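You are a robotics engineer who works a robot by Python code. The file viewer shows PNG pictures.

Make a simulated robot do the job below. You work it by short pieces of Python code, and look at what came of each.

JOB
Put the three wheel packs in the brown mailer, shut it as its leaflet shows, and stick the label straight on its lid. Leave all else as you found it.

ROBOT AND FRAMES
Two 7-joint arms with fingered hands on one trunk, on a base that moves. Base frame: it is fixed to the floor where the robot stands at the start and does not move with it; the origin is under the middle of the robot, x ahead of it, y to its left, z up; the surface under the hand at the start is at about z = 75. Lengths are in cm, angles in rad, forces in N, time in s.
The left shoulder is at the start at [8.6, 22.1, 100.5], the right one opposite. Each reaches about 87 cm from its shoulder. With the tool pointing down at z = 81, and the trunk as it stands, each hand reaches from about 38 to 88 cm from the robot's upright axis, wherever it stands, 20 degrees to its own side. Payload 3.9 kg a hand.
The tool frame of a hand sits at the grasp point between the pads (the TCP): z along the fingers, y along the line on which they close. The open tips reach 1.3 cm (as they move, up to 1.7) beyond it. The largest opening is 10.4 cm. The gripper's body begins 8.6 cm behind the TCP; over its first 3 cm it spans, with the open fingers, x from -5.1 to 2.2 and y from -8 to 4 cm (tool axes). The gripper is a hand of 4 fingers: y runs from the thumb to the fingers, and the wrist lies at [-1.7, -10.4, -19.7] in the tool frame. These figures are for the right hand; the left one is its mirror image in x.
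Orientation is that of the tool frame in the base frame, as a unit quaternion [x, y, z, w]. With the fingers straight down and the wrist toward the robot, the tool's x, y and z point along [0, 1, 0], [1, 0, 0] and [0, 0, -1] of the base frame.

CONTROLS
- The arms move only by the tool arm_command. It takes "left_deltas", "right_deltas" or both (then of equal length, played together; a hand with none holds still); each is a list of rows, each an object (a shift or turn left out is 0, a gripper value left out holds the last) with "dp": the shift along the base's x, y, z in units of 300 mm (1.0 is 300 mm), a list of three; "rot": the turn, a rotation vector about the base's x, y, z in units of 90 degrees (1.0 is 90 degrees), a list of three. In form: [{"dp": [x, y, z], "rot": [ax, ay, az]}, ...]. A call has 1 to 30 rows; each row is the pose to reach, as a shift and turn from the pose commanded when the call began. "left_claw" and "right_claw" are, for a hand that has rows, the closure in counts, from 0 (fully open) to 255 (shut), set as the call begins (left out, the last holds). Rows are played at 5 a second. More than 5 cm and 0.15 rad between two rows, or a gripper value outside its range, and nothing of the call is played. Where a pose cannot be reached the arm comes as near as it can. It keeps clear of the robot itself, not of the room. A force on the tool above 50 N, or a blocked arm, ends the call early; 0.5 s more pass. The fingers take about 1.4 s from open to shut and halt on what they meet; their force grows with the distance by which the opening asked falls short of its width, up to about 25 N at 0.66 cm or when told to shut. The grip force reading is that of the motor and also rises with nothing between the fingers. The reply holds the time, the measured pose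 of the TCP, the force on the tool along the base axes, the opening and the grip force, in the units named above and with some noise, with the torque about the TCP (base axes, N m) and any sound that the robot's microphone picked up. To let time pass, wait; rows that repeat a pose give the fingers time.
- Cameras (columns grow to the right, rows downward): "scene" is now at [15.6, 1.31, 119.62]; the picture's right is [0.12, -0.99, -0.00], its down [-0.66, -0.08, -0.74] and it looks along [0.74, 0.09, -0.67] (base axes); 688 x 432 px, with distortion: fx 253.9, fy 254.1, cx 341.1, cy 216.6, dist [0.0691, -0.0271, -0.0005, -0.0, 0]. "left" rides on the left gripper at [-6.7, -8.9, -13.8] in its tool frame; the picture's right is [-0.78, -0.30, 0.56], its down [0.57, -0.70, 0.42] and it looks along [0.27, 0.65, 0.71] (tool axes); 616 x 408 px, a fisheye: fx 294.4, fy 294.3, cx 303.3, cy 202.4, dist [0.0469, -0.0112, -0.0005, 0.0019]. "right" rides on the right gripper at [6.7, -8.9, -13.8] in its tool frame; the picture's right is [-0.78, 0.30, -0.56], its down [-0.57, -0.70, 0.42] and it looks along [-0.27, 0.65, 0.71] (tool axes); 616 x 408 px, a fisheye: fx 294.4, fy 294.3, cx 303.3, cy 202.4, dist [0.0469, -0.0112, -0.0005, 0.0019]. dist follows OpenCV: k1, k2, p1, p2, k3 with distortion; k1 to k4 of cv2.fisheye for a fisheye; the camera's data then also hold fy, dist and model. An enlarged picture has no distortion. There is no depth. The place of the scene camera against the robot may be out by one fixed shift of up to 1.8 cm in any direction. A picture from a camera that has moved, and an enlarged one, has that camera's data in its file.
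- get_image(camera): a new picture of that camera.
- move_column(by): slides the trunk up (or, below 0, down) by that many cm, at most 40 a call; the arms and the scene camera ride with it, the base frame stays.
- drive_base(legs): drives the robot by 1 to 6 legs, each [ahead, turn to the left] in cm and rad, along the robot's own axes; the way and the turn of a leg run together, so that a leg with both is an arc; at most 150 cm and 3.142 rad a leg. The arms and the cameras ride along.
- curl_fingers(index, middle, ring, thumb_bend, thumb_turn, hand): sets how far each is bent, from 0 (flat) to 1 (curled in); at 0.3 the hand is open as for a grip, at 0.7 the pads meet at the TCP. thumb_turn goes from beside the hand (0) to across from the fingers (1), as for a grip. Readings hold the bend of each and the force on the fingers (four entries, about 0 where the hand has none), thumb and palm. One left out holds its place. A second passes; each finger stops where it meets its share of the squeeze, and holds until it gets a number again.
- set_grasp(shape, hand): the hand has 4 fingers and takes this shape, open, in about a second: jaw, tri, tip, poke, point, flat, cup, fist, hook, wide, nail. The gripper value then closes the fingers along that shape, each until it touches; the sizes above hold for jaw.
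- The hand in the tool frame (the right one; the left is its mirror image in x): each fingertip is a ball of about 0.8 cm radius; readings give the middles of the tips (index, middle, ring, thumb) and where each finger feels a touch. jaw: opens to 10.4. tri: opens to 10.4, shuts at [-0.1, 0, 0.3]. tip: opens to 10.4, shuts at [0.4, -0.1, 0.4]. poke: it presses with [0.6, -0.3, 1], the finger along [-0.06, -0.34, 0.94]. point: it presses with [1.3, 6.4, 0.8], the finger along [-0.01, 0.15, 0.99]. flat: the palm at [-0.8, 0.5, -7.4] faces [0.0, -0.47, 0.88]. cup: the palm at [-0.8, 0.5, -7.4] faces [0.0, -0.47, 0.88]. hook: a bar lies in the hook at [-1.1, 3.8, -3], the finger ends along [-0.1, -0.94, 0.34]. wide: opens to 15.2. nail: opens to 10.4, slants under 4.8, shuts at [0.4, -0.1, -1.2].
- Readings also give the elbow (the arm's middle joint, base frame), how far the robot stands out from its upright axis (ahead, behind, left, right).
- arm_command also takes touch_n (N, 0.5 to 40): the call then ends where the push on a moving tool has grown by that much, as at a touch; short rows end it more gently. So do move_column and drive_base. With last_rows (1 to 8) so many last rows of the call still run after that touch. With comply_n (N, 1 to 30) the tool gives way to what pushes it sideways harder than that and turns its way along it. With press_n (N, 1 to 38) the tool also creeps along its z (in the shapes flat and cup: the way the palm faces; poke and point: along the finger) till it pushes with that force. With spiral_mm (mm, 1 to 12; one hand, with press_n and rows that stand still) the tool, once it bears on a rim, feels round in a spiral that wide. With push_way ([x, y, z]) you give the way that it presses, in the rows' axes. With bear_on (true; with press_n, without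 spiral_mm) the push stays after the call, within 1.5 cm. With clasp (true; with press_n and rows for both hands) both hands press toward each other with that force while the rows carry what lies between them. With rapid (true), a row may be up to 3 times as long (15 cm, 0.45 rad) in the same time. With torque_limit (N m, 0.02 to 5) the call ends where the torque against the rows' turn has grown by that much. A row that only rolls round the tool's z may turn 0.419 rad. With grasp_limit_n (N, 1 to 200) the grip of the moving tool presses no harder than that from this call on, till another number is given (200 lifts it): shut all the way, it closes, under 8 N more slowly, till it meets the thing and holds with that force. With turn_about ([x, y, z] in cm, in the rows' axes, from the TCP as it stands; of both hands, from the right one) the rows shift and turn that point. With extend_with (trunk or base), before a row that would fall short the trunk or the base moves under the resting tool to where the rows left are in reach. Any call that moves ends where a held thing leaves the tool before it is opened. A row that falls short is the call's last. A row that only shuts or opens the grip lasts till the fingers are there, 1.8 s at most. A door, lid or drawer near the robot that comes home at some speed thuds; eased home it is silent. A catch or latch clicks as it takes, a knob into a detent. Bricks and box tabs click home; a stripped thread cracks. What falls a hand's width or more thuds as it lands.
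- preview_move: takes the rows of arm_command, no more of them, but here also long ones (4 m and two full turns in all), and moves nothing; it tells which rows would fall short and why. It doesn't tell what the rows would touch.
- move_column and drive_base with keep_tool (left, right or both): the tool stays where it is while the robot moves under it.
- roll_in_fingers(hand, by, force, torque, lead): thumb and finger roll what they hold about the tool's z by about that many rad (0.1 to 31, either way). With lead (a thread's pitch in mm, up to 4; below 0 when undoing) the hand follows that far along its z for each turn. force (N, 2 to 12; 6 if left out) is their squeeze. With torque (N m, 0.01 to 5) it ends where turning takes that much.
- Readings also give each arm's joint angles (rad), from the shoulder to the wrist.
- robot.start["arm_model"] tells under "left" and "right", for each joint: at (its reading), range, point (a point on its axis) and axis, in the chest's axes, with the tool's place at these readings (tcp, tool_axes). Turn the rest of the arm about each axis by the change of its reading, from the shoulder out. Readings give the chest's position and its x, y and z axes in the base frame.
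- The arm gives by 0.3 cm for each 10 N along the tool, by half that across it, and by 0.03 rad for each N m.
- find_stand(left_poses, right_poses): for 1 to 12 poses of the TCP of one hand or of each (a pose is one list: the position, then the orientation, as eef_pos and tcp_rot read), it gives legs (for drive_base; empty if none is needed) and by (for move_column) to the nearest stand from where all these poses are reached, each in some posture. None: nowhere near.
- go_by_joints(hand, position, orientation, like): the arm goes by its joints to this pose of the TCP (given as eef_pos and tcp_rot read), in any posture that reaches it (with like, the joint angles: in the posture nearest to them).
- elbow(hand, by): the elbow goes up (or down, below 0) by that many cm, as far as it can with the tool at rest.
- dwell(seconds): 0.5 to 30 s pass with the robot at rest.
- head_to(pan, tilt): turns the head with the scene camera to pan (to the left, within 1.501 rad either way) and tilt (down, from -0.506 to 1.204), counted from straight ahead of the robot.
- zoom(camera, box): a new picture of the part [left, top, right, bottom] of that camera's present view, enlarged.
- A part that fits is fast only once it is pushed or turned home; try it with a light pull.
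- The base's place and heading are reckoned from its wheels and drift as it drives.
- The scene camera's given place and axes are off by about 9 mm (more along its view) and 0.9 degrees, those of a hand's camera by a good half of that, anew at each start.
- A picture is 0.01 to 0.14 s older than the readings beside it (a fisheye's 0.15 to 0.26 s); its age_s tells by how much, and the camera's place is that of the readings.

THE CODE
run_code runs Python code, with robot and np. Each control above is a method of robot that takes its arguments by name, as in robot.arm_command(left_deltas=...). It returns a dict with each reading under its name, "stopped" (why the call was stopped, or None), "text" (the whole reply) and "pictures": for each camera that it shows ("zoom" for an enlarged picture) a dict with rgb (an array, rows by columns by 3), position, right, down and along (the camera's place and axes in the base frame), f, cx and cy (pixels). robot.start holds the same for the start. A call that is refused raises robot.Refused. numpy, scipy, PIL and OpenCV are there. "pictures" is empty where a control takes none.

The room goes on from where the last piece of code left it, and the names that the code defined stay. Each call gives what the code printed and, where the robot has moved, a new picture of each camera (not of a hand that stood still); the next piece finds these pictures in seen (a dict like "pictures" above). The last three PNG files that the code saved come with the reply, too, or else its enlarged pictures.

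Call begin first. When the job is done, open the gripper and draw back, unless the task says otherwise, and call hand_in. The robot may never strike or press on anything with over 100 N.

Request:
begin()

```text
The code runs in /workdir/runs/start0.
t: 0.0
left_eef_pos: [54.38, 14.34, 95.51]
left_tcp_rot: [0.707, 0.707, 0.0, 0.0]
left_wrist_force: [-0.6, -0.7, -0.6]
left_wrist_torque: [0.0, 0.0, 0.01]
left_gripper_width: 10.37
left_gripper_force: 0.0
left_shape: jaw
left_bend: [0.3, 0.3, 0.3, 0.3, 0.98]
left_finger forces: [0.1, 0.0, 0.1, 0.0, 0.1, 0.1]
left_fingertips: [[-1.2, 5.94, 0.3], [1.12, 5.99, 0.44], [3.48, 5.97, 0.05], [0.01, -6.02, 0.14]]
left_joint angles: [0.899, 0.73, -0.368, 2.178, 0.796, -2.011, 0.944]
left_elbow: [31.29, 36.78, 89.45]
right_eef_pos: [51.37, -32.17, 94.85]
right_tcp_rot: [0.707, 0.707, 0.0, 0.0]
right_wrist_force: [-0.6, 0.2, 0.1]
right_wrist_torque: [0.0, 0.0, 0.02]
right_gripper_width: 10.41
right_gripper_force: 0.0
right_shape: jaw
right_bend: [0.3, 0.3, 0.3, 0.3, 0.98]
right_finger forces: [0.0, 0.1, 0.0, 0.0, 0.0, 0.0]
right_fingertips: [[1.12, 5.88, 0.3], [-1.06, 6.0, 0.39], [-3.48, 5.85, -0.04], [-0.02, -5.98, 0.0]]
right_joint angles: [0.504, 0.904, 0.152, 2.231, 0.944, -1.944, 0.565]
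right_elbow: [21.87, -43.83, 86.69]
trunk travel left (down, up): [-45.0, 49.0]
robot x, y, heading: [-0.23, -0.16, -0.001]
stands out: [62.1, 23.5, 44.6, 52.0]
chest position: [-0.1, 0.0, 99.74]
chest axes: [[1.0, 0.0, -0.0002], [0.0, 1.0, 0.0], [0.0002, 0.0, 1.0]]
head pan, tilt: [0.124, 0.731]
at 0 s; pictures: scene, right, left
```

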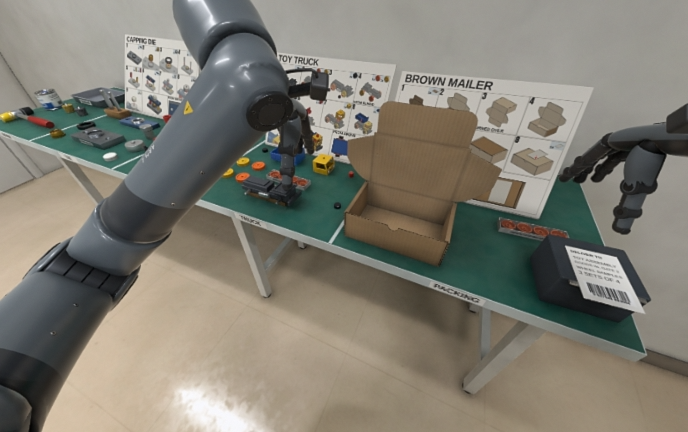

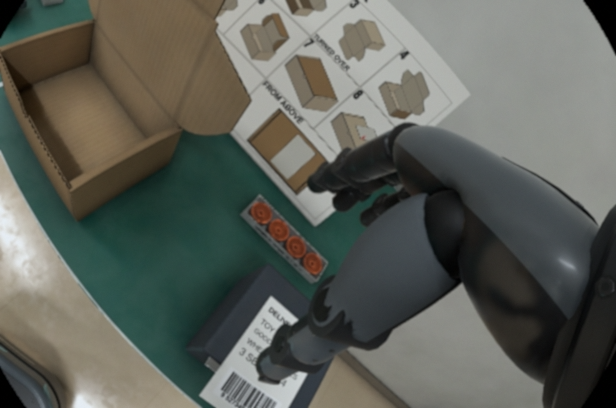

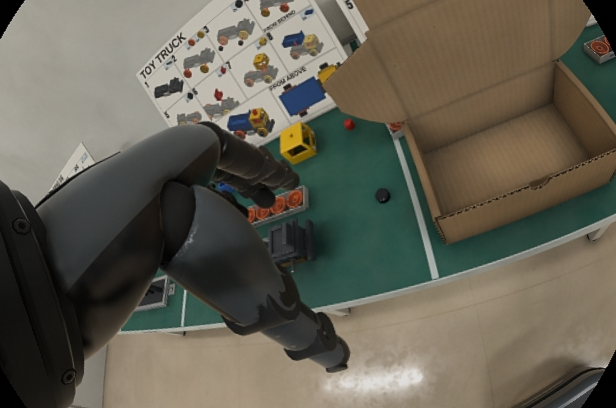

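```python
print(robot.start.keys())
print({k:v for k,v in robot.start['pictures']['scene'].items() if k!='rgb'})
print({k:v for k,v in robot.start['pictures']['right'].items() if k!='rgb'})
print(robot.start['arm_model'])
a=robot.zoom(camera='scene',box=[390,60,600,220])
b=robot.zoom(camera='right',box=[210,0,480,230])
c=robot.zoom(camera='scene',box=[200,110,400,240])
print({k:v for k,v in a['pictures']['zoom'].items() if k!='rgb'}, a['pictures']['zoom']['rgb'].shape)
```

```text
dict_keys(['stopped', 'text', 't', 'left_eef_pos', 'left_tcp_rot', 'left_wrist_force', 'left_wrist_torque', 'left_gripper_width', 'left_gripper_force', 'left_shape', 'left_bend', 'left_finger forces', 'left_fingertips', 'left_joint angles', 'left_elbow', 'right_eef_pos', 'right_tcp_rot', 'right_wrist_force', 'right_wrist_torque', 'right_gripper_width', 'right_gripper_force', 'right_shape', 'right_bend', 'right_finger forces', 'right_fingertips', 'right_joint angles', 'right_elbow', 'trunk travel left (down, up)', 'robot x, y, heading', 'stands out', 'chest position', 'chest axes', 'head pan, tilt', 'pictures', 'arm_model'])
{'position': array([ 15.6 ,   1.31, 119.62]), 'right': array([ 1.233e-01, -9.924e-01, -1.000e-04]), 'down': array([-0.6633, -0.0823, -0.7438]), 'along': array([ 0.7381,  0.0917, -0.6684]), 'f': 253.9, 'cx': 341.1, 'cy': 216.6, 'fy': 254.1, 'dist': array([ 0.0691, -0.0271, -0.0005, -0.    ,  0.    ]), 'model': 'radial', 'age_s': 0.026}
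{'position': array([ 42.34, -25.32, 108.52]), 'right': array([ 0.2972, -0.7757,  0.5567]), 'down': array([-0.7018, -0.5728, -0.4235]), 'along': array([ 0.6475, -0.2648, -0.7146]), 'f': 294.4, 'cx': 303.3, 'cy': 202.4, 'fy': 294.3, 'dist': array([ 0.0469, -0.0112, -0.0005,  0.0019]), 'model': 'fisheye', 'age_s': 0.176}
{'left': {'at': [0.89867, 0.72937, -0.36879, 2.17747, 0.79657, -2.0101, 0.9451], 'range': [[-1.15192, 2.96706], [-0.40143, 2.56563], [-2.56563, 2.56563], [0.03491, 2.51327], [-2.86234, 2.86234], [-2.00713, 2.00713], [-3.00197, 3.00197]], 'point': [[6.98, 15.36, 0.01], [8.59, 22.08, 0.75], [14.76, 26.98, -2.88], [31.25, 36.93, -9.81], [36.0, 29.45, -2.78], [43.88, 16.05, 15.47], [47.19, 16.06, 11.08]], 'axis': [[0.0, -0.9554, -0.2955], [0.6225, -0.2312, 0.7477], [-0.7115, -0.565, 0.4177], [0.0795, -0.6554, -0.7511], [-0.168, 0.7339, -0.6581], [-0.6469, -0.5859, -0.4882], [-0.6018, -0.001, 0.7987]], 'slides': [False, False, False, False, False, False, False], 'tcp': [54.33, 14.39, -4.18], 'tool_axes': [[-0.0007, 1.0, 0.0007], [1.0, 0.0007, -0.0001], [-0.0001, 0.0007, -1.0]]}, 'right': {'at': [0.50388, 0.90443, 0.15132, 2.23088, 0.94475, -1.94499, 0.56549], 'range': [[-1.15192, 2.96706], [-0.40143, 2.56563], [-2.56563, 2.56563], [0.03491, 2.51327], [-2.86234, 2.86234], [-2.00713, 2.00713], [-3.00197, 3.00197]], 'point': [[6.98, -15.35, 0.01], [7.98, -22.22, 0.25], [11.42, -28.78, -4.26], [21.92, -43.95, -13.11], [28.81, -40.21, -4.96], [40.88, -33.84, 14.75], [44.19, -33.85, 10.36]], 'axis': [[0.0, -0.9553, 0.2956], [-0.8757, -0.1427, -0.4614], [0.3973, -0.7559, -0.5203], [-0.4034, -0.6532, 0.6408], [0.4075, 0.4988, 0.7649], [0.4275, -0.8444, 0.3229], [0.6021, -0.0005, -0.7984]], 'slides': [False, False, False, False, False, False, False], 'tcp': [51.33, -32.17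, -4.9], 'tool_axes': [[0.0003, 1.0, -0.0003], [1.0, -0.0003, 0.0004], [0.0004, -0.0003, -1.0]]}}
{'position': array([ 15.6 ,   1.31, 119.62]), 'right': array([ 1.233e-01, -9.924e-01, -1.000e-04]), 'down': array([-0.6633, -0.0823, -0.7438]), 'along': array([ 0.7381,  0.0917, -0.6684]), 'f': 704.6, 'cx': -67.3, 'cy': 423.8, 'age_s': 0.026} (433, 688, 3)
at 0 s; pictures: 002_zoom.png, 003_zoom.png, 004_zoom.png
```

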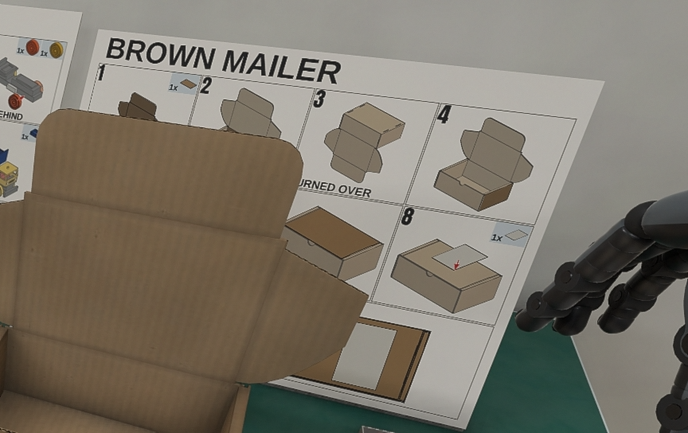

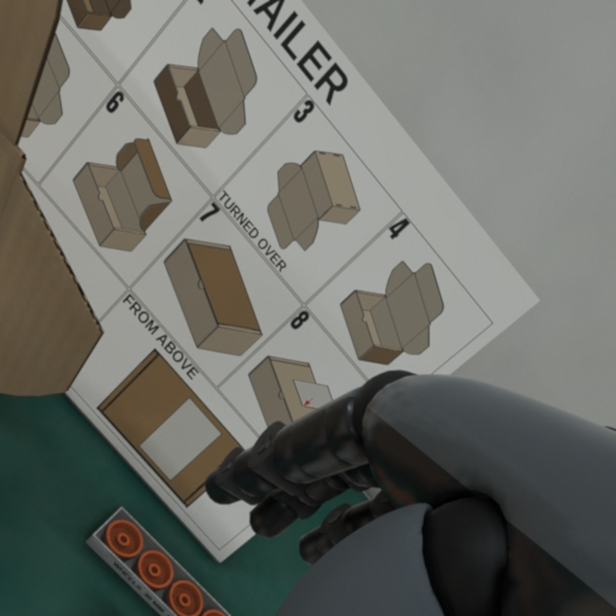

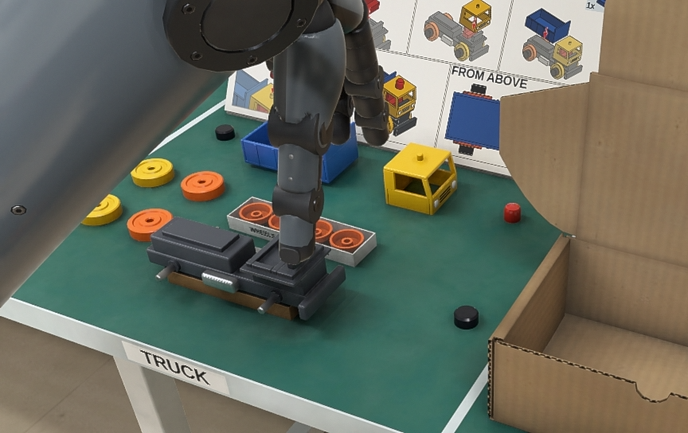

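```python
import cv2, time
from PIL import Image
from scipy.spatial.transform import Rotation as R
def ray(p,uv):
    u,v=uv
    fx=p['f']; fy=p.get('fy',fx)
    x=(u-p['cx'])/fx; y=(v-p['cy'])/fy
    m=p.get('model')
    K=np.array([[fx,0,p['cx']],[0,fy,p['cy']],[0,0,1.]])
    if m=='fisheye':
        td=np.hypot(x,y); k=p['dist']; th=td
        for i in range(20):
            f=th*(1+k[0]*th**2+k[1]*th**4+k[2]*th**6+k[3]*th**8)-td
            df=1+3*k[0]*th**2+5*k[1]*th**4+7*k[2]*th**6+9*k[3]*th**8
            th-=f/df
        d=np.array([x/max(td,1e-9)*np.sin(th),y/max(td,1e-9)*np.sin(th),np.cos(th)])
    elif m=='radial':
        q=cv2.undistortPointsIter(np.array([[[u,v]]],float),K,np.array(p['dist']),None,None,(3,100,1e-9))[0,0]
        d=np.array([q[0],q[1],1])
    else: d=np.array([x,y,1])
    w=d[0]*np.array(p['right'])+d[1]*np.array(p['down'])+d[2]*np.array(p['along'])
    return np.array(p['position'],float), w/np.linalg.norm(w)
def onz(p,uv,z=75):
    o,d=ray(p,uv); return o+d*(z-o[2])/d[2]
def proj(p,P):
    P=np.array(P,float)-p['position']
    c=np.array([P@p['right'],P@p['down'],P@p['along']])
    fx=p['f']; fy=p.get('fy',fx); m=p.get('model')
    if m=='fisheye':
        r=np.hypot(c[0],c[1]); th=np.arctan2(r,c[2]); k=p['dist']
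        td=th*(1+k[0]*th**2+k[1]*th**4+k[2]*th**6+k[3]*th**8)
        x,y=c[0]/max(r,1e-9)*td,c[1]/max(r,1e-9)*td
    else:
        x,y=c[0]/c[2],c[1]/c[2]
        if m=='radial':
            k1,k2,p1,p2,k3=p['dist']; r2=x*x+y*y; s=1+k1*r2+k2*r2*r2+k3*r2**3
            x,y=x*s+2*p1*x*y+p2*(r2+2*x*x), y*s+p1*(r2+2*y*y)+2*p2*x*y
    return np.array([fx*x+p['cx'],fy*y+p['cy']])
def tri(*obs):
    A=np.zeros((3,3)); b=np.zeros(3); rs=[]
    for p,uv in obs:
        o,d=ray(p,uv); M=np.eye(3)-np.outer(d,d); A+=M; b+=M@o; rs.append((o,M))
    X=np.linalg.solve(A,b)
    return X.round(2), [round(float(np.linalg.norm(M@(X-o))),2) for o,M in rs]
np.set_printoptions(precision=2,suppress=True,linewidth=160)
S0=robot.start['pictures']
za=robot.zoom(camera='scene',box=[490,195,660,335])['pictures']['zoom']
zb=robot.zoom(camera='left',box=[330,70,470,200])['pictures']['zoom']
zc=robot.zoom(camera='scene',box=[330,90,510,280])['pictures']['zoom']
```

```text
at 0 s; pictures: 005_zoom.png, 006_zoom.png, 007_zoom.png
```

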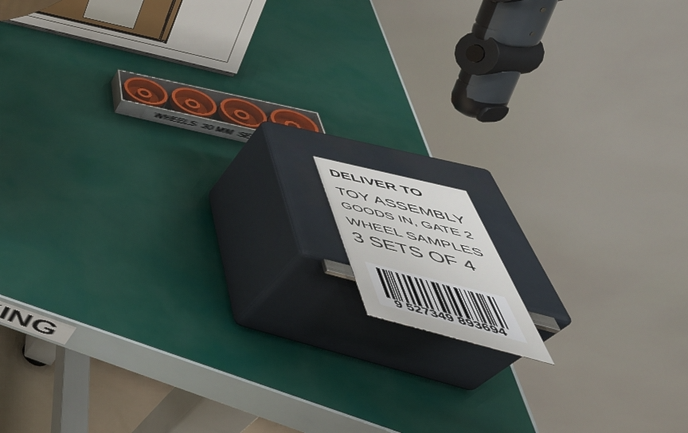

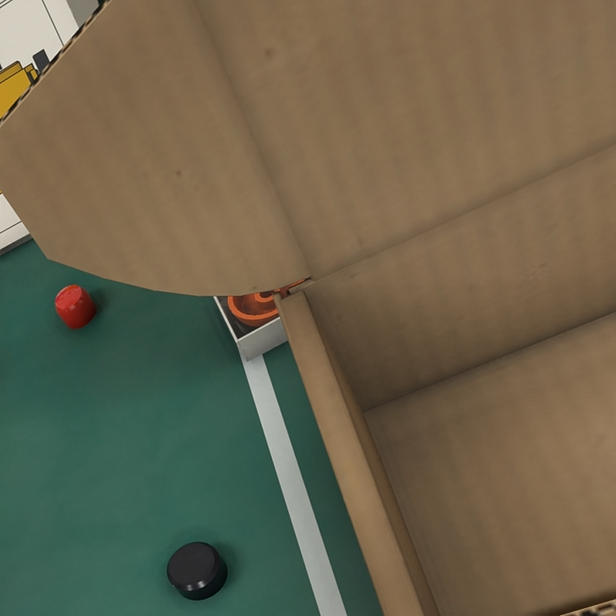

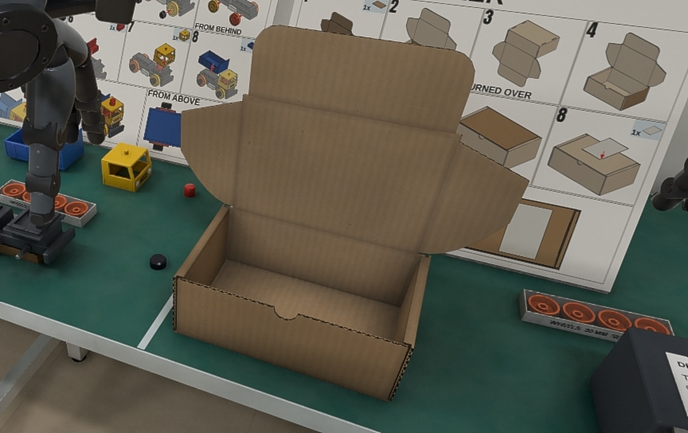

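```python
print('FLb',onz(zc,(175,330)),'FRb',onz(zc,(391,400)))
for z in (81,82,83):
    print(z,[onz(zc,uv,z) for uv in [(174,277),(412,346),(229,206),(429,256)]])
L=S0['left'];Rr=S0['right'];Sc=S0['scene']
print('FL bottom',tri((zc,(175,330)),(L,(447,243))))
print('FL top',tri((zc,(174,277)),(L,(437,219))))
print('FR bottom',tri((zc,(391,400)),(Rr,(77,220))))
print('FR top',tri((zc,(412,346)),(Rr,(71,190))))
print('RR top',tri((zc,(429,256)),(Rr,(182,131)),(L,(557,62))))
print('RL top',tri((zc,(229,206)),(zb,(283,292))))
print('pack right', onz(Rr,(260,209),76.2),onz(Rr,(314,265),76.2),onz(za,(145,91),76.2),onz(za,(295,122),76.2))
print('pack left',onz(L,(296,199),76.2),onz(L,(250,214),76.2))
print('pack behind',onz(zb,(256,303),76.2), onz(zb,(243,362),75))
print('table edge',onz(Sc,(200,203)),onz(Sc,(330,245)),onz(Sc,(646,353)),onz(Sc,(575,185)))
print('leaflet bottom',onz(Sc,(540,219)),onz(Sc,(470,204)),onz(Rr,(316,226)))
for z in (81,82,83,84,85):print('label',z,[onz(za,uv,z) for uv in [(314,156),(466,191),(553,363),(367,315)]])
print(tri((za,(314,156)),(Rr,(271,296))),tri((za,(367,315)),(Rr,(200,395))))
```

```text
FLb [58.32  5.72 75.  ] FRb [ 51.79 -15.41  75.  ]
81 [array([59.89,  6.05, 81.  ]), array([ 53.21, -15.95,  81.  ]), array([73.23,  1.13, 81.  ]), array([ 66.52, -20.08,  81.  ])]
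82 [array([58.75,  5.93, 82.  ]), array([ 52.24, -15.51,  82.  ]), array([71.74,  1.13, 82.  ]), array([ 65.2 , -19.52,  82.  ])]
83 [array([57.6 ,  5.81, 83.  ]), array([ 51.27, -15.06,  83.  ]), array([70.24,  1.14, 83.  ]), array([ 63.88, -18.97,  83.  ])]
FL bottom (array([57.4 ,  5.77, 75.91]), [0.16, 0.16])
FL top (array([57.19,  5.79, 83.35]), [0.03, 0.03])
FR bottom (array([ 50.36, -14.78,  76.73]), [0.03, 0.03])
FR top (array([ 50.41, -14.79,  83.71]), [0.14, 0.14])
RR top (array([ 63.69, -18.53,  82.72]), [0.55, 0.15, 0.43])
RL top (array([70.75,  1.46, 82.39]), [0.4, 0.4])
pack right [ 65.89 -31.85  76.2 ] [ 63.21 -42.47  76.2 ] [ 65.75 -33.19  76.2 ] [ 63.6  -43.14  76.2 ]
pack left [76.79 20.95 76.2 ] [80.66 30.32 76.2 ]
pack behind [76.64  1.46 76.2 ] [75.58  3.13 75.  ]
table edge [65.62 46.51 75.  ] [54.71  8.78 75.  ] [ 38.39 -45.14  75.  ] [ 86.93 -58.66  75.  ]
leaflet bottom [ 70.13 -42.5   75.  ] [ 74.32 -26.94  75.  ] [ 70.28 -41.25  75.  ]
label 81 [array([ 55.23, -37.96,  81.  ]), array([ 53.32, -45.73,  81.  ]), array([ 41.72, -42.92,  81.  ]), array([ 43.48, -35.05,  81.  ])]
label 82 [array([ 54.2 , -36.94,  82.  ]), array([ 52.34, -44.51,  82.  ]), array([ 41.04, -41.77,  82.  ]), array([ 42.76, -34.1 ,  82.  ])]
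label 83 [array([ 53.18, -35.92,  83.  ]), array([ 51.37, -43.29,  83.  ]), array([ 40.36, -40.63,  83.  ]), array([ 42.04, -33.16,  83.  ])]
label 84 [array([ 52.15, -34.91,  84.  ]), array([ 50.39, -42.08,  84.  ]), array([ 39.69, -39.48,  84.  ]), array([ 41.31, -32.22,  84.  ])]
label 85 [array([ 51.12, -33.89,  85.  ]), array([ 49.41, -40.86,  85.  ]), array([ 39.01, -38.34,  85.  ]), array([ 40.59, -31.28,  85.  ])]
(array([ 52.72, -35.34,  83.51]), [0.09, 0.09]) (array([ 41.82, -32.94,  83.27]), [0.03, 0.03])
at 0 s; pictures: none, as the robot has not moved
```

```python
r=robot.move_column(by=30)
print(r['text'])
r=robot.head_to(pan=-0.1,tilt=0.8)
```

```text
t: 4.2
left_eef_pos: [54.53, 14.42, 125.45]
left_tcp_rot: [0.707, 0.707, 0.0, -0.001]
left_wrist_force: [0.5, -0.5, -0.1]
left_wrist_torque: [0.01, -0.01, -0.03]
left_gripper_width: 10.37
left_gripper_force: 0.0
left_shape: jaw
left_bend: [0.3, 0.3, 0.3, 0.3, 0.98]
left_finger forces: [0.0, 0.0, 0.0, 0.0, 0.0, 0.0]
left_fingertips: [[-1.2, 5.94, 0.3], [1.12, 5.99, 0.44], [3.48, 5.97, 0.05], [0.01, -6.02, 0.14]]
left_joint angles: [0.902, 0.728, -0.367, 2.175, 0.798, -2.012, 0.944]
left_elbow: [31.37, 36.85, 119.88]
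right_eef_pos: [51.29, -32.16, 124.7]
right_tcp_rot: [0.707, 0.707, 0.0, 0.0]
right_wrist_force: [0.0, 0.0, -0.3]
right_wrist_torque: [0.02, 0.02, 0.01]
right_gripper_width: 10.41
right_gripper_force: 0.1
right_shape: jaw
right_bend: [0.3, 0.3, 0.3, 0.3, 0.98]
right_finger forces: [0.1, 0.1, 0.0, 0.0, 0.0, 0.1]
right_fingertips: [[1.12, 5.88, 0.3], [-1.06, 6.0, 0.39], [-3.45, 6.05, 0.03], [-0.02, -5.98, 0.0]]
right_joint angles: [0.508, 0.904, 0.152, 2.229, 0.946, -1.948, 0.565]
right_elbow: [22.01, -43.95, 116.43]
trunk travel left (down, up): [-75.0, 19.0]
robot x, y, heading: [-0.23, -0.16, -0.001]
stands out: [62.2, 23.5, 44.6, 52.0]
chest position: [0.04, -0.02, 129.57]
chest axes: [[1.0, 0.0, -0.0006], [0.0, 1.0, 0.0001], [0.0006, -0.0001, 1.0]]
head pan, tilt: [0.124, 0.731]
at 5 s; pictures: scene, right, left
```

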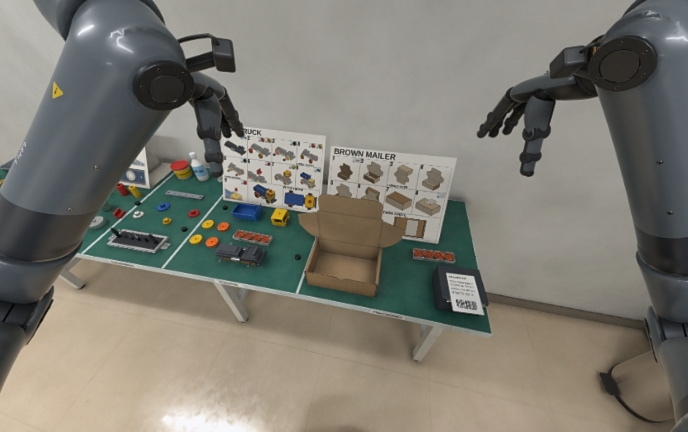

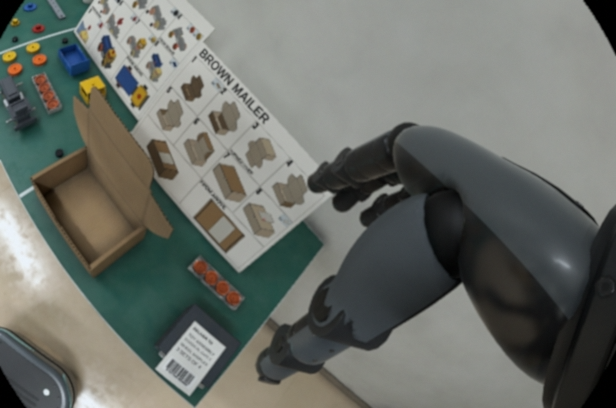

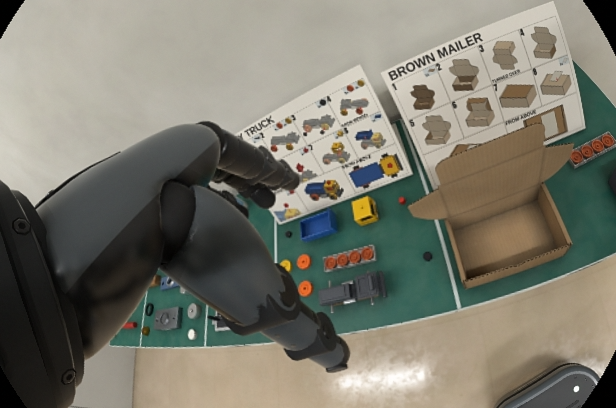

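```python
S1=seen
z1=robot.zoom(camera='left',box=[395,60,505,170])['pictures']['zoom']
z2=robot.zoom(camera='right',box=[135,85,245,195])['pictures']['zoom']
z3=robot.zoom(camera='right',box=[180,150,300,270])['pictures']['zoom']
```

```text
at 5 s; pictures: 011_zoom.png, 012_zoom.png, 013_zoom.png
```

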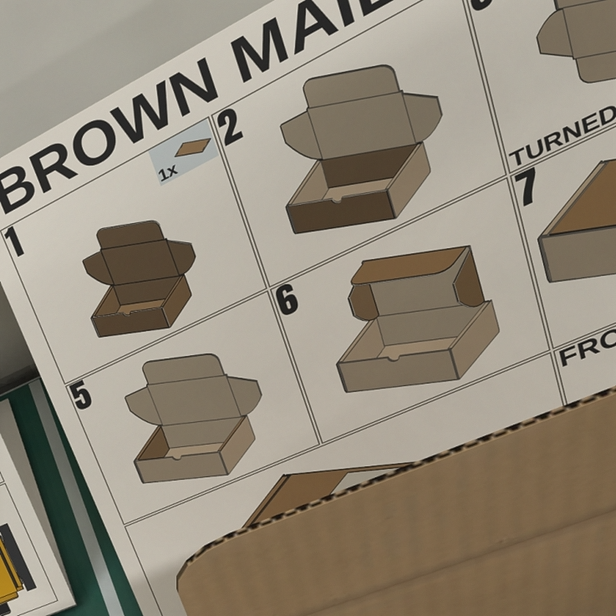

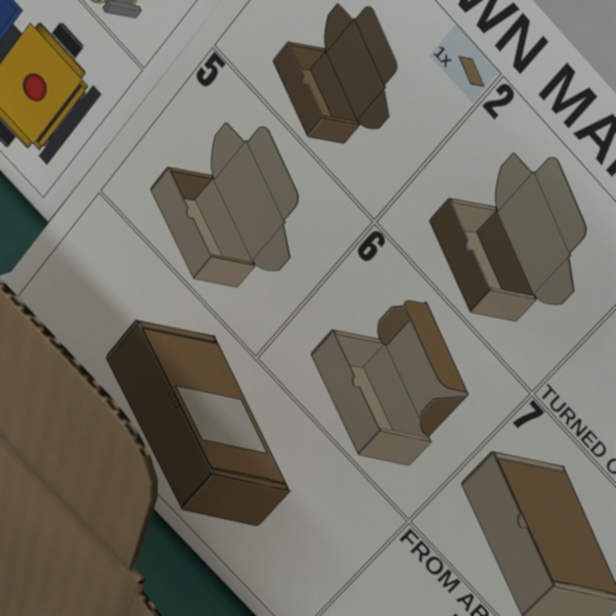

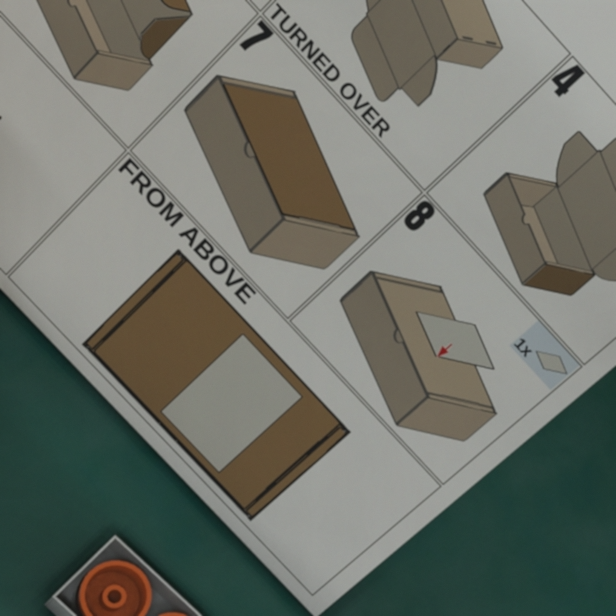

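```python
L1,R1,C1=S1['left'],S1['right'],S1['scene']
print('mailer leaflet TL',tri((L1,(381,74)),(R1,(204,41)),(C1,(331,146))))
print('mailer leaflet TR',tri((L1,(554,1)),(C1,(457,157)),(Rr,(470,94))))
print('mailer leaflet BR',tri((L1,(584,128)),(R1,(238,273)),(C1,(438,243))))
print('truck leaflet TR',tri((L1,(360,65)),(C1,(326,135))))
print('truck leaflet BR',tri((L1,(412,175)),(R1,(137,120))), onz(L1,(412,175)), 'BL', onz(L1,(275,228)))
print('lid TL',tri((zc,(252,32)),(L1,(434,168))))
print('lid TR',tri((zc,(473,56)),(L1,(541,124))))
print('left wing tip',tri((zc,(181,111)),(L1,(409,207)),(L,(326,77))))
print('right wing tip',tri((zc,(529,181)),(L1,(575,146)),(Rr,(251,99))))
print('right lid corner',tri((zc,(461,135)),(Rr,(216,21))))

last=r
def upd(r):
    global last
    last=r; return r
def pose(h):
    return np.array(last[h+'_eef_pos'],float), R.from_quat(last[h+'_tcp_rot'])
RD=R.from_matrix(np.array([[0,1,0],[1,0,0],[0,0,-1.]]).T)
def Rz(deg): return R.from_euler('z',deg,degrees=True)
def rows_for(h,wps,step=4.0,rstep=0.12,n=None):
    p0,q0=pose(h); rows=[]; p,q=p0,q0
    for w in wps:
        P=p if w[0] is None else np.array(w[0],float); Q=q if (len(w)<2 or w[1] is None) else w[1]
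        dr=(Q*q.inv()).as_rotvec()
        k=n or max(1,int(np.ceil(max(np.linalg.norm(P-p)/step,np.linalg.norm(dr)/rstep))))
        for i in range(1,k+1):
            pi=p+(P-p)*i/k; qi=R.from_rotvec(dr*i/k)*q
            rows.append({'dp':((pi-p0)/30).tolist(),'rot':((qi*q0.inv()).as_rotvec()/(np.pi/2)).tolist()})
        p,q=P,Q
    return rows
def brief(r,hs=('left','right')):
    for h in hs:
        print(h,'pos',np.array(r[h+'_eef_pos']),'F',np.array(r[h+'_wrist_force']),'w',r[h+'_gripper_width'],'gf',r[h+'_gripper_force'],'ff',r[h+'_finger forces'])
    extra=[l for l in r['text'].split('\n') if not l.startswith(('left_','right_','trunk travel','robot x','stands out','chest','head pan','t:'))]
    if extra or r['stopped']: print('  >>',r['stopped'],extra)
def go(h,P=None,Q=None,wps=None,step=4.0,rstep=0.12,claw=None,hold=0,quiet=False,**kw):
    wps=wps or [(P,Q)]
    rows=rows_for(h,wps,step,rstep)
    rows+= [rows[-1]]*hold
    assert len(rows)<=30, len(rows)
    a={h+'_deltas':rows}
    if claw is not None: a[h+'_claw']=int(claw)
    r=upd(robot.arm_command(**a,**kw))
    if not quiet: brief(r,(h,))
    return r
def prev(h,wps):
    rows=rows_for(h,wps,n=1)
    r=robot.preview_move(**{h+'_deltas':rows}); print(r['text'] if isinstance(r,dict) else r); return r
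_=prev('left',[((80,20,120),Rz(-60)*RD)])
```

```text
mailer leaflet TL (array([ 93.7 ,  -4.87, 103.03]), [0.47, 0.51, 0.45])
mailer leaflet TR (array([ 82.38, -44.26, 102.56]), [0.5, 0.73, 0.35])
mailer leaflet BR (array([ 69.55, -41.06,  75.24]), [0.43, 0.33, 0.67])
truck leaflet TR (array([102.81,  -3.85, 101.71]), [0.41, 0.41])
truck leaflet BR (array([86.96,  1.49, 77.51]), [0.05, 0.05]) [88.72  1.23 75.  ] BL [101.79  43.49  75.  ]
lid TL (array([ 69.28,   0.57, 101.89]), [0.14, 0.14])
lid TR (array([ 63.97, -16.23, 102.4 ]), [0.42, 0.42])
left wing tip (array([71.09,  6.62, 93.51]), [0.15, 0.31, 0.42])
right wing tip (array([ 61.4 , -23.19,  93.41]), [0.33, 0.48, 0.23])
right lid corner (array([ 62.66, -17.31,  96.72]), [0.09, 0.09])
left hand would fall short: row 1 (row 1: the arm is stretched; short by 2.8 cm and 0.105 rad; no clear posture reaches the last pose from here; it does with the base 10.0 cm ahead and 0.0 to the left; it does with the tool turned by [0.262, -0.454, 0.0] rad about the base axes; with extend_with the robot looks for a place from which the rows are in reach)
left fingertips at the last pose, as now bent (base frame): [[81.9, 14.3, 119.7], [83.9, 15.3, 119.6], [86.0, 16.5, 120.0], [77.0, 25.2, 119.9]]
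at 5 s; pictures: scene
```

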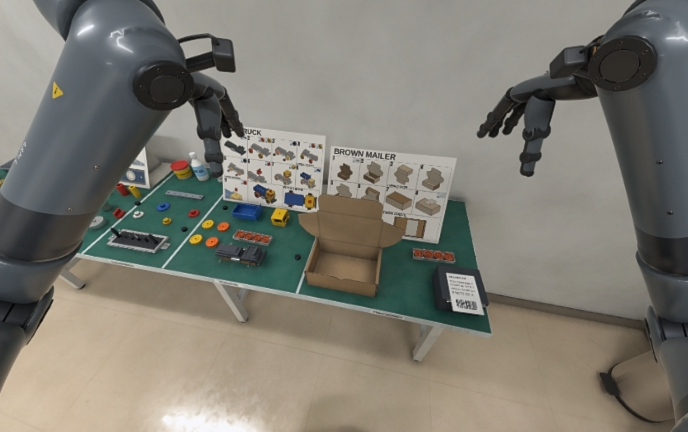

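```python
r=upd(robot.drive_base(legs=[[0,0.785],[11.3,0],[0,-1.08]]))
print(r['text'])
r=upd(robot.head_to(pan=0,tilt=0.95))
```

```text
t: 11.6
left_eef_pos: [64.31, 5.75, 125.6]
left_tcp_rot: [0.804, 0.595, 0.001, 0.0]
left_wrist_force: [0.3, 0.5, 0.1]
left_wrist_torque: [0.0, 0.02, 0.02]
left_gripper_width: 10.37
left_gripper_force: 0.1
left_shape: jaw
left_bend: [0.3, 0.3, 0.3, 0.3, 0.98]
left_finger forces: [0.0, 0.1, 0.0, 0.0, 0.0, 0.0]
left_fingertips: [[-1.2, 5.94, 0.3], [1.12, 5.99, 0.44], [3.48, 5.97, 0.05], [0.01, -6.02, 0.14]]
left_joint angles: [0.904, 0.728, -0.367, 2.175, 0.799, -2.014, 0.942]
left_elbow: [48.71, 33.77, 120.0]
right_eef_pos: [47.87, -37.97, 124.9]
right_tcp_rot: [0.804, 0.595, 0.001, 0.0]
right_wrist_force: [0.8, 0.7, 0.2]
right_wrist_torque: [0.01, -0.01, -0.01]
right_gripper_width: 10.38
right_gripper_force: 0.0
right_shape: jaw
right_bend: [0.3, 0.3, 0.3, 0.3, 0.98]
right_finger forces: [0.0, 0.0, 0.0, 0.0, 0.1, 0.0]
right_fingertips: [[1.12, 5.88, 0.3], [-1.06, 6.0, 0.39], [-3.45, 6.05, 0.03], [-0.02, -5.98, 0.0]]
right_joint angles: [0.511, 0.906, 0.15, 2.227, 0.948, -1.948, 0.565]
right_elbow: [16.31, -40.52, 116.59]
trunk travel left (down, up): [-74.8, 19.2]
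robot x, y, heading: [8.16, 8.11, -0.298]
stands out: [62.1, 24.2, 44.6, 51.9]
chest position: [8.06, 7.83, 129.58]
chest axes: [[0.9562, -0.2926, -0.0003], [0.2926, 0.9562, -0.0004], [0.0004, 0.0003, 1.0]]
head pan, tilt: [-0.099, 0.798]
at 13 s; pictures: scene, right, left
```

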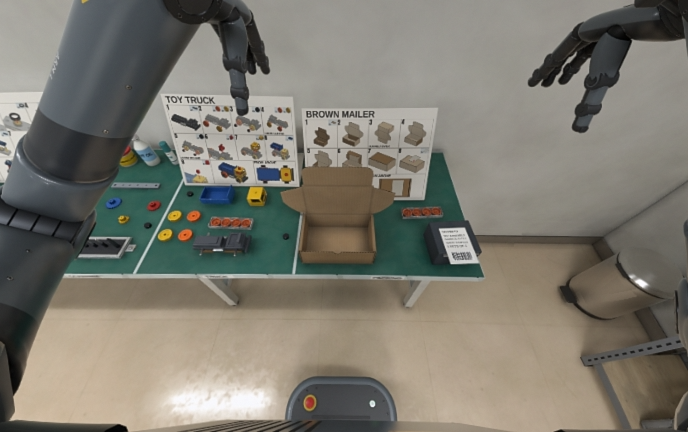

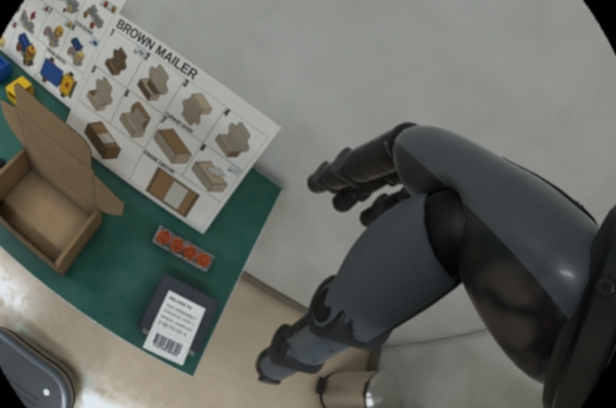

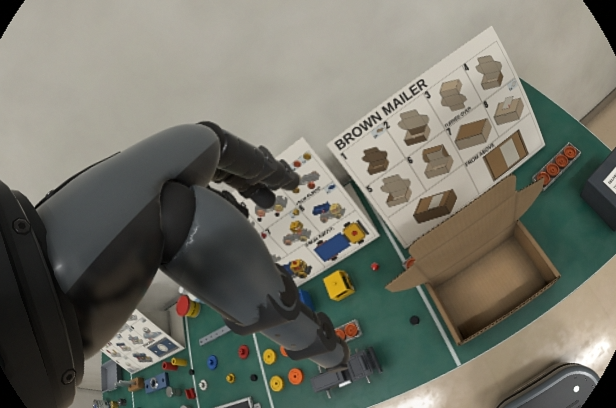

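```python
TH=-0.297; O=np.array([8.16,8.11,0]); RW=R.from_euler('z',TH)
def toW(P): return RW.inv().apply(np.array(P,float)-O)
def toB(P): return RW.apply(np.array(P,float))+O
def vW(v): return RW.inv().apply(np.array(v,float))
def vB(v): return RW.apply(np.array(v,float))
def Wp(p):
    q=dict(p); q['position']=toW(p['position'])
    for k in ('right','down','along'): q[k]=vW(p[k])
    return q
def pose(h):
    return toW(last[h+'_eef_pos']), RW.inv()*R.from_quat(last[h+'_tcp_rot'])
def rows_for(h,wps,step=4.0,rstep=0.12,n=None,start=None):
    p0,q0=start or pose(h); rows=[]; p,q=p0,q0
    for w in wps:
        P=p if w[0] is None else np.array(w[0],float); Q=q if (len(w)<2 or w[1] is None) else w[1]
        dr=(Q*q.inv()).as_rotvec()
        k=(w[2] if len(w)>2 else None) or n or max(1,int(np.ceil(max(np.linalg.norm(P-p)/step,np.linalg.norm(dr)/rstep))))
        for i in range(1,k+1):
            pi=p+(P-p)*i/k; qi=R.from_rotvec(dr*i/k)*q
            rows.append({'dp':(vB(pi-p0)/30).tolist(),'rot':(vB((qi*q0.inv()).as_rotvec())/(np.pi/2)).tolist()})
        p,q=P,Q
    return rows
def tips(h):
    p,q=pose(h); return p+q.apply(np.array(last[h+'_fingertips']))
def brief(r,hs=('left','right')):
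    for h in hs:
        print(h,'posW',toW(r[h+'_eef_pos']),'F',vW(r[h+'_wrist_force']),'w',r[h+'_gripper_width'],'gf',r[h+'_gripper_force'],'ff',r[h+'_finger forces'])
    extra=[l for l in r['text'].split('\n') if not l.startswith(('left_','right_','trunk travel','robot x','stands out','chest','head pan','t:'))]
    if extra or r['stopped']: print('  >>',r['stopped'],extra)
def Z(cam,box): return Wp(robot.zoom(camera=cam,box=[int(b) for b in box])['pictures']['zoom'])
def I(cam): return Wp(robot.get_image(camera=cam)['pictures'][cam])
def SW(): return {k:Wp(v) for k,v in seen.items()}
for n,P in dict(FL=(57.6,5.8,75),FR=(51,-15,75),RR=(64.3,-19,82.5),RL=(70.8,1.4,82.5),p1=(64.5,-37.5,76),p2=(78.7,25.6,76),p3=(76.6,1.5,76),lab=(47,-38,83),lfTL=(93.7,-4.87,103),lfTR=(82.4,-44.3,103),lfBR=(69.6,-41,75),tkBR=(88.7,1.2,75),lidTL=(69.28,.57,102),wingL=(71.1,6.6,93.5),wingR=(61.4,-23.2,93.4)).items(): print(n,toW(P))
print(pose('left')[0],pose('left')[1].as_matrix())
_=prev('left',[((72,22,115),Rz(-30)*RD)])
```

```text
FL [47.95 12.26 75.  ]
FR [47.73 -9.56 75.  ]
RR [61.62 -9.49 82.5 ]
RL [61.86 11.92 82.5 ]
p1 [ 67.22 -27.13  76.  ]
p2 [62.33 37.37 76.  ]
p3 [67.38 13.71 76.  ]
lab [ 50.63 -32.72  83.  ]
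lfTL [ 85.59  12.62 103.  ]
lfTR [ 86.33 -28.39 103.  ]
lfBR [ 73.12 -28.98  75.  ]
tkBR [79.04 16.96 75.  ]
lidTL [ 60.65  10.68 102.  ]
wingL [60.63 16.98 93.5 ]
wingR [ 60.07 -14.36  93.4 ]
[ 54.37  14.14 125.62] [[-0.  1.  0.]
 [ 1.  0.  0.]
 [ 0.  0. -1.]]
every row is in reach
left fingertips at the last pose, as now bent (base frame): [[86.6, 2.9, 114.6], [88.3, 4.4, 114.5], [90.1, 6.1, 114.9], [79.4, 12.5, 114.8]]
at 13 s; pictures: scene
```

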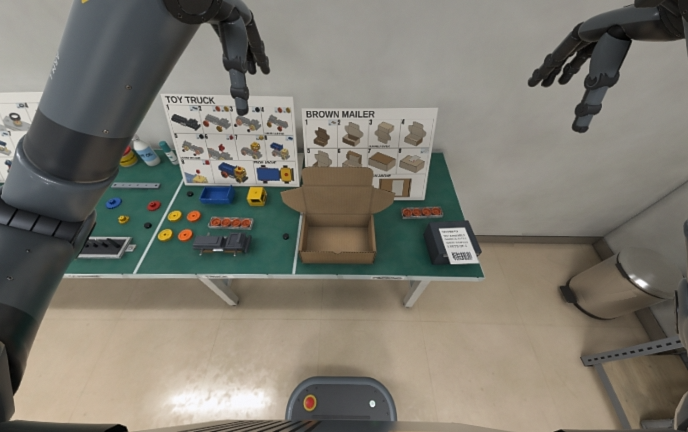

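```python
r=go('left',(74,24,115),Rz(-30)*RD)
```

```text
left posW [ 73.98  23.88 115.07] F [-0.42 -0.34 -0.4 ] w 10.37 gf 0.2 ff [0.0, 0.0, 0.1, 0.0, 0.1, 0.1]
  >> None ["left joints allow a turn about the tool's z of: [0.698, -2.094]"]
at 15 s; pictures: scene, left
```

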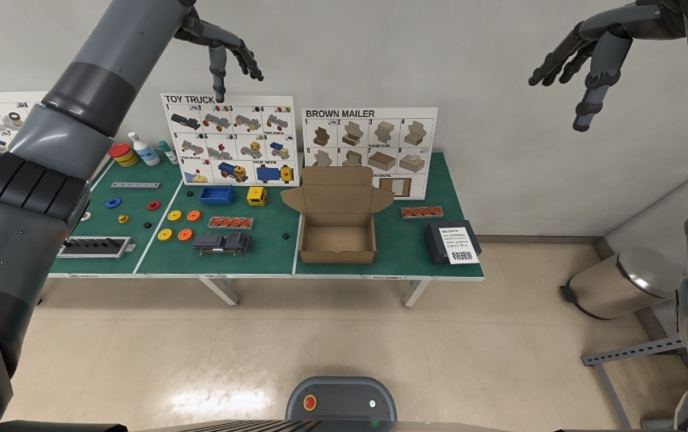

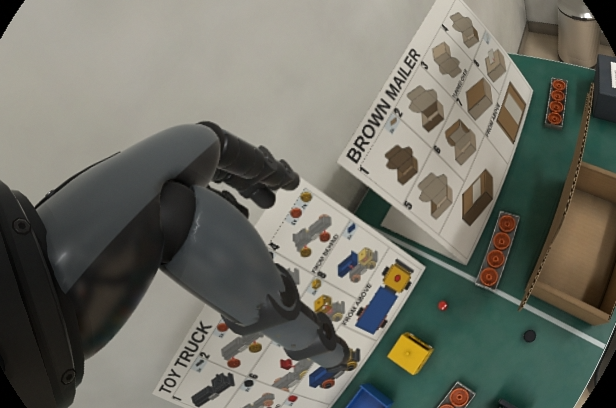

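```python
S2=SW(); L2=S2['left']
y1=Z('left',[440,190,570,320])
y2=Z('left',[490,50,616,176])
y3=Z('left',[500,160,616,330])
```

```text
at 15 s; pictures: 023_zoom.png, 024_zoom.png, 025_zoom.png
```

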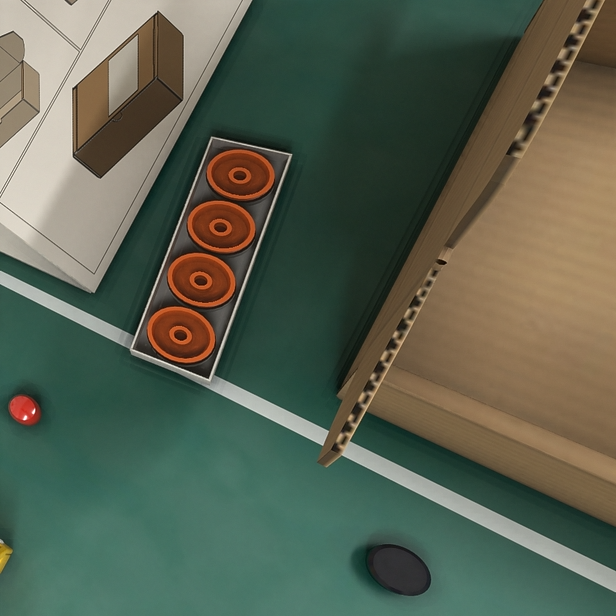

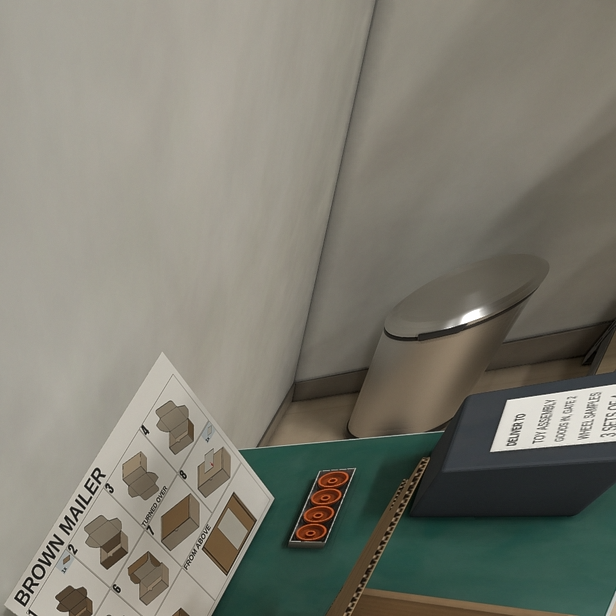

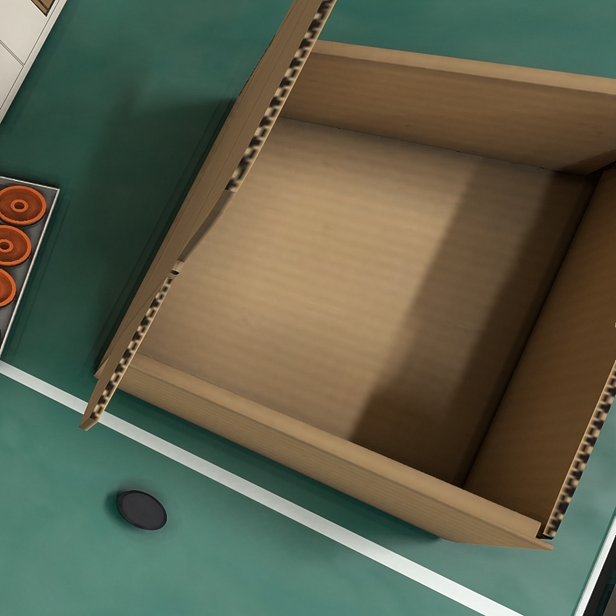

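```python
for z in (76,76.5):
    print(z,[onz(y1,uv,z) for uv in [(212,137),(292,154),(211,381),(131,350)]])
print('leaflet BL',onz(y1,(93,292)),onz(y1,(252,0)))
print('box rear', onz(y1,(338,396),82.5), onz(y1,(519,40),75))
print('red',onz(y1,(24,410),76),'black',onz(y1,(398,568),76))
print('p3 corner',tri((y1,(211,381)),(Wp(zb),(238,341))))
print('p1',[onz(y2,uv,76.4) for uv in [(320,471),(355,468),(324,543),(290,541)]])
print('inner floor',[onz(y3,uv,75.3) for uv in [(280,117),(597,176)]])
```

```text
76 [array([71.42,  1.13, 76.  ]), array([67.76,  0.75, 76.  ]), array([66.37, 14.35, 76.  ]), array([70.05, 14.75, 76.  ])]
76.5 [array([71.34,  1.34, 76.5 ]), array([67.72,  0.96, 76.5 ]), array([66.34, 14.43, 76.5 ]), array([69.98, 14.82, 76.5 ])]
leaflet BL [73.18 12.43 75.  ] [73.13 -8.82 75.  ]
box rear [61.99 13.53 82.5 ] [61.73 -9.36 75.  ]
red [73.21 20.72 76.  ] black [57.73 18.3  76.  ]
p3 corner (array([66.3 , 14.57, 75.97]), [0.23, 0.23])
p1 [array([ 69.28, -33.8 ,  76.4 ]), array([ 65.77, -34.  ,  76.4 ]), array([ 65.04, -20.43,  76.4 ]), array([ 68.53, -20.43,  76.4 ])]
inner floor [array([59.54, -8.62, 75.3 ]), array([48.54, -8.6 , 75.3 ])]
at 15 s; pictures: none, as the robot has not moved
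```

```python
r=go('left',(55,35,120),RD)
cam=SW()['scene']['position']; print(cam)
def frame(z=None,y=None,x=None):
    if x is None:
        z=np.array(z,float); z/=np.linalg.norm(z); y=np.array(y,float); y-=z*(y@z); y/=np.linalg.norm(y); x=np.cross(y,z)
    else:
        x=np.array(x,float); x/=np.linalg.norm(x); z=np.array(z,float); z-=x*(z@x); z/=np.linalg.norm(z); y=np.cross(z,x)
    return R.from_matrix(np.array([x,y,z]).T)
Pp=np.array([55,-2,122.]); 
Qp=frame(x=cam-(Pp+np.array([-2,-8,0])),z=(0.2,1,-0.4))
print(Qp.as_matrix())
_=prev('right',[(Pp,Qp)])
```

```text
left posW [ 55.17  35.06 120.1 ] F [-0.69 -0.84 -0.2 ] w 10.38 gf 0.1 ff [0.0, 0.0, 0.0, 0.1, 0.1, 0.0]
  >> None ["left joints allow a turn about the tool's z of: [3.316, -2.443]"]
[ 14.02  -0.32 147.11]
[[-0.82  0.57  0.05]
 [ 0.2   0.21  0.96]
 [ 0.53  0.8  -0.29]]
every row is in reach
right fingertips at the last pose, as now bent (base frame): [[63.0, -9.0, 127.2], [64.8, -9.9, 126.1], [66.4, -11.3, 124.9], [56.6, -10.1, 117.2]]
at 16 s; pictures: scene, left
```

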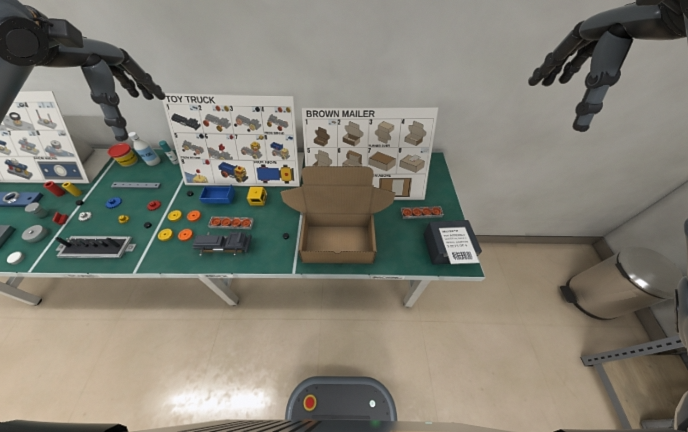

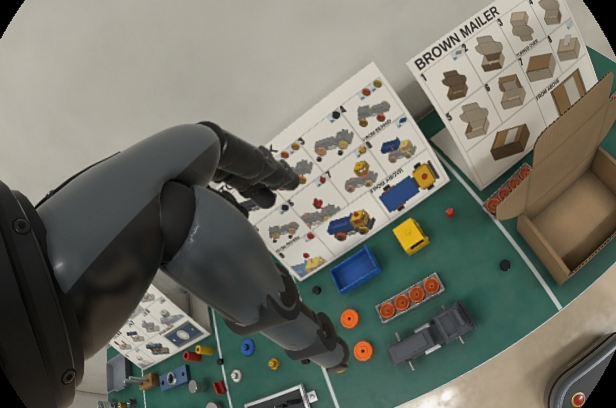

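```python
S3=SW()
r=go('right',Pp,Qp,claw=128)
r=upd(robot.head_to(pan=-0.15,tilt=0.6))
from PIL import ImageDraw
def toolgrid(p,h,fn,xs=0):
    P,Q=pose(h); im=Image.fromarray(p['rgb']).convert('RGB'); s=1.5
    im=im.resize((int(im.width*s),int(im.height*s))); d=ImageDraw.Draw(im)
    for y in range(-14,11,2):
        a=[tuple(proj(p,P+Q.apply([xs,y,z]))*s) for z in range(-22,5,2)]
        d.line(a,fill=(255,0,0) if y==0 else (255,255,0) if y%4==0 else (0,255,255),width=1); d.text(a[-1],str(y),fill=(255,0,0))
    for z in range(-22,5,2):
        a=[tuple(proj(p,P+Q.apply([xs,y,z]))*s) for y in range(-14,11,2)]
        d.line(a,fill=(255,0,0) if z==0 else (255,255,0) if z%4==0 else (0,255,255),width=1); d.text(a[-1],str(z),fill=(255,0,0))
    for t in tips(h):
        u=proj(p,t)*s; d.ellipse([u[0]-3,u[1]-3,u[0]+3,u[1]+3],fill=(255,0,255))
    im.save(fn)
c=I('scene'); u=proj(c,pose('right')[0]+pose('right')[1].apply([0,-2,-8])); print(u)
hb=[u[0]-120,u[1]-85,u[0]+120,u[1]+85]
toolgrid(Z('scene',hb),'right','h1.png')
print(last['right_fingertips'],last['right_bend'])
```

```text
right posW [ 55.23  -2.17 121.96] F [0.1  0.03 0.5 ] w 5.1 gf 0.1 ff [0.0, 0.0, 0.0, 0.0, 0.1, 0.0]
  >> None ["right joints allow a turn about the tool's z of: [2.793, -2.967]"]
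[355.01 225.73]
[[0.97, 3.34, 0.36], [-1.13, 3.26, 0.42], [-3.24, 3.38, 0.04], [0.0, -3.53, 0.31]] [0.51, 0.5, 0.5, 0.5, 1.0]
at 21 s; pictures: scene, right, h1.png
```

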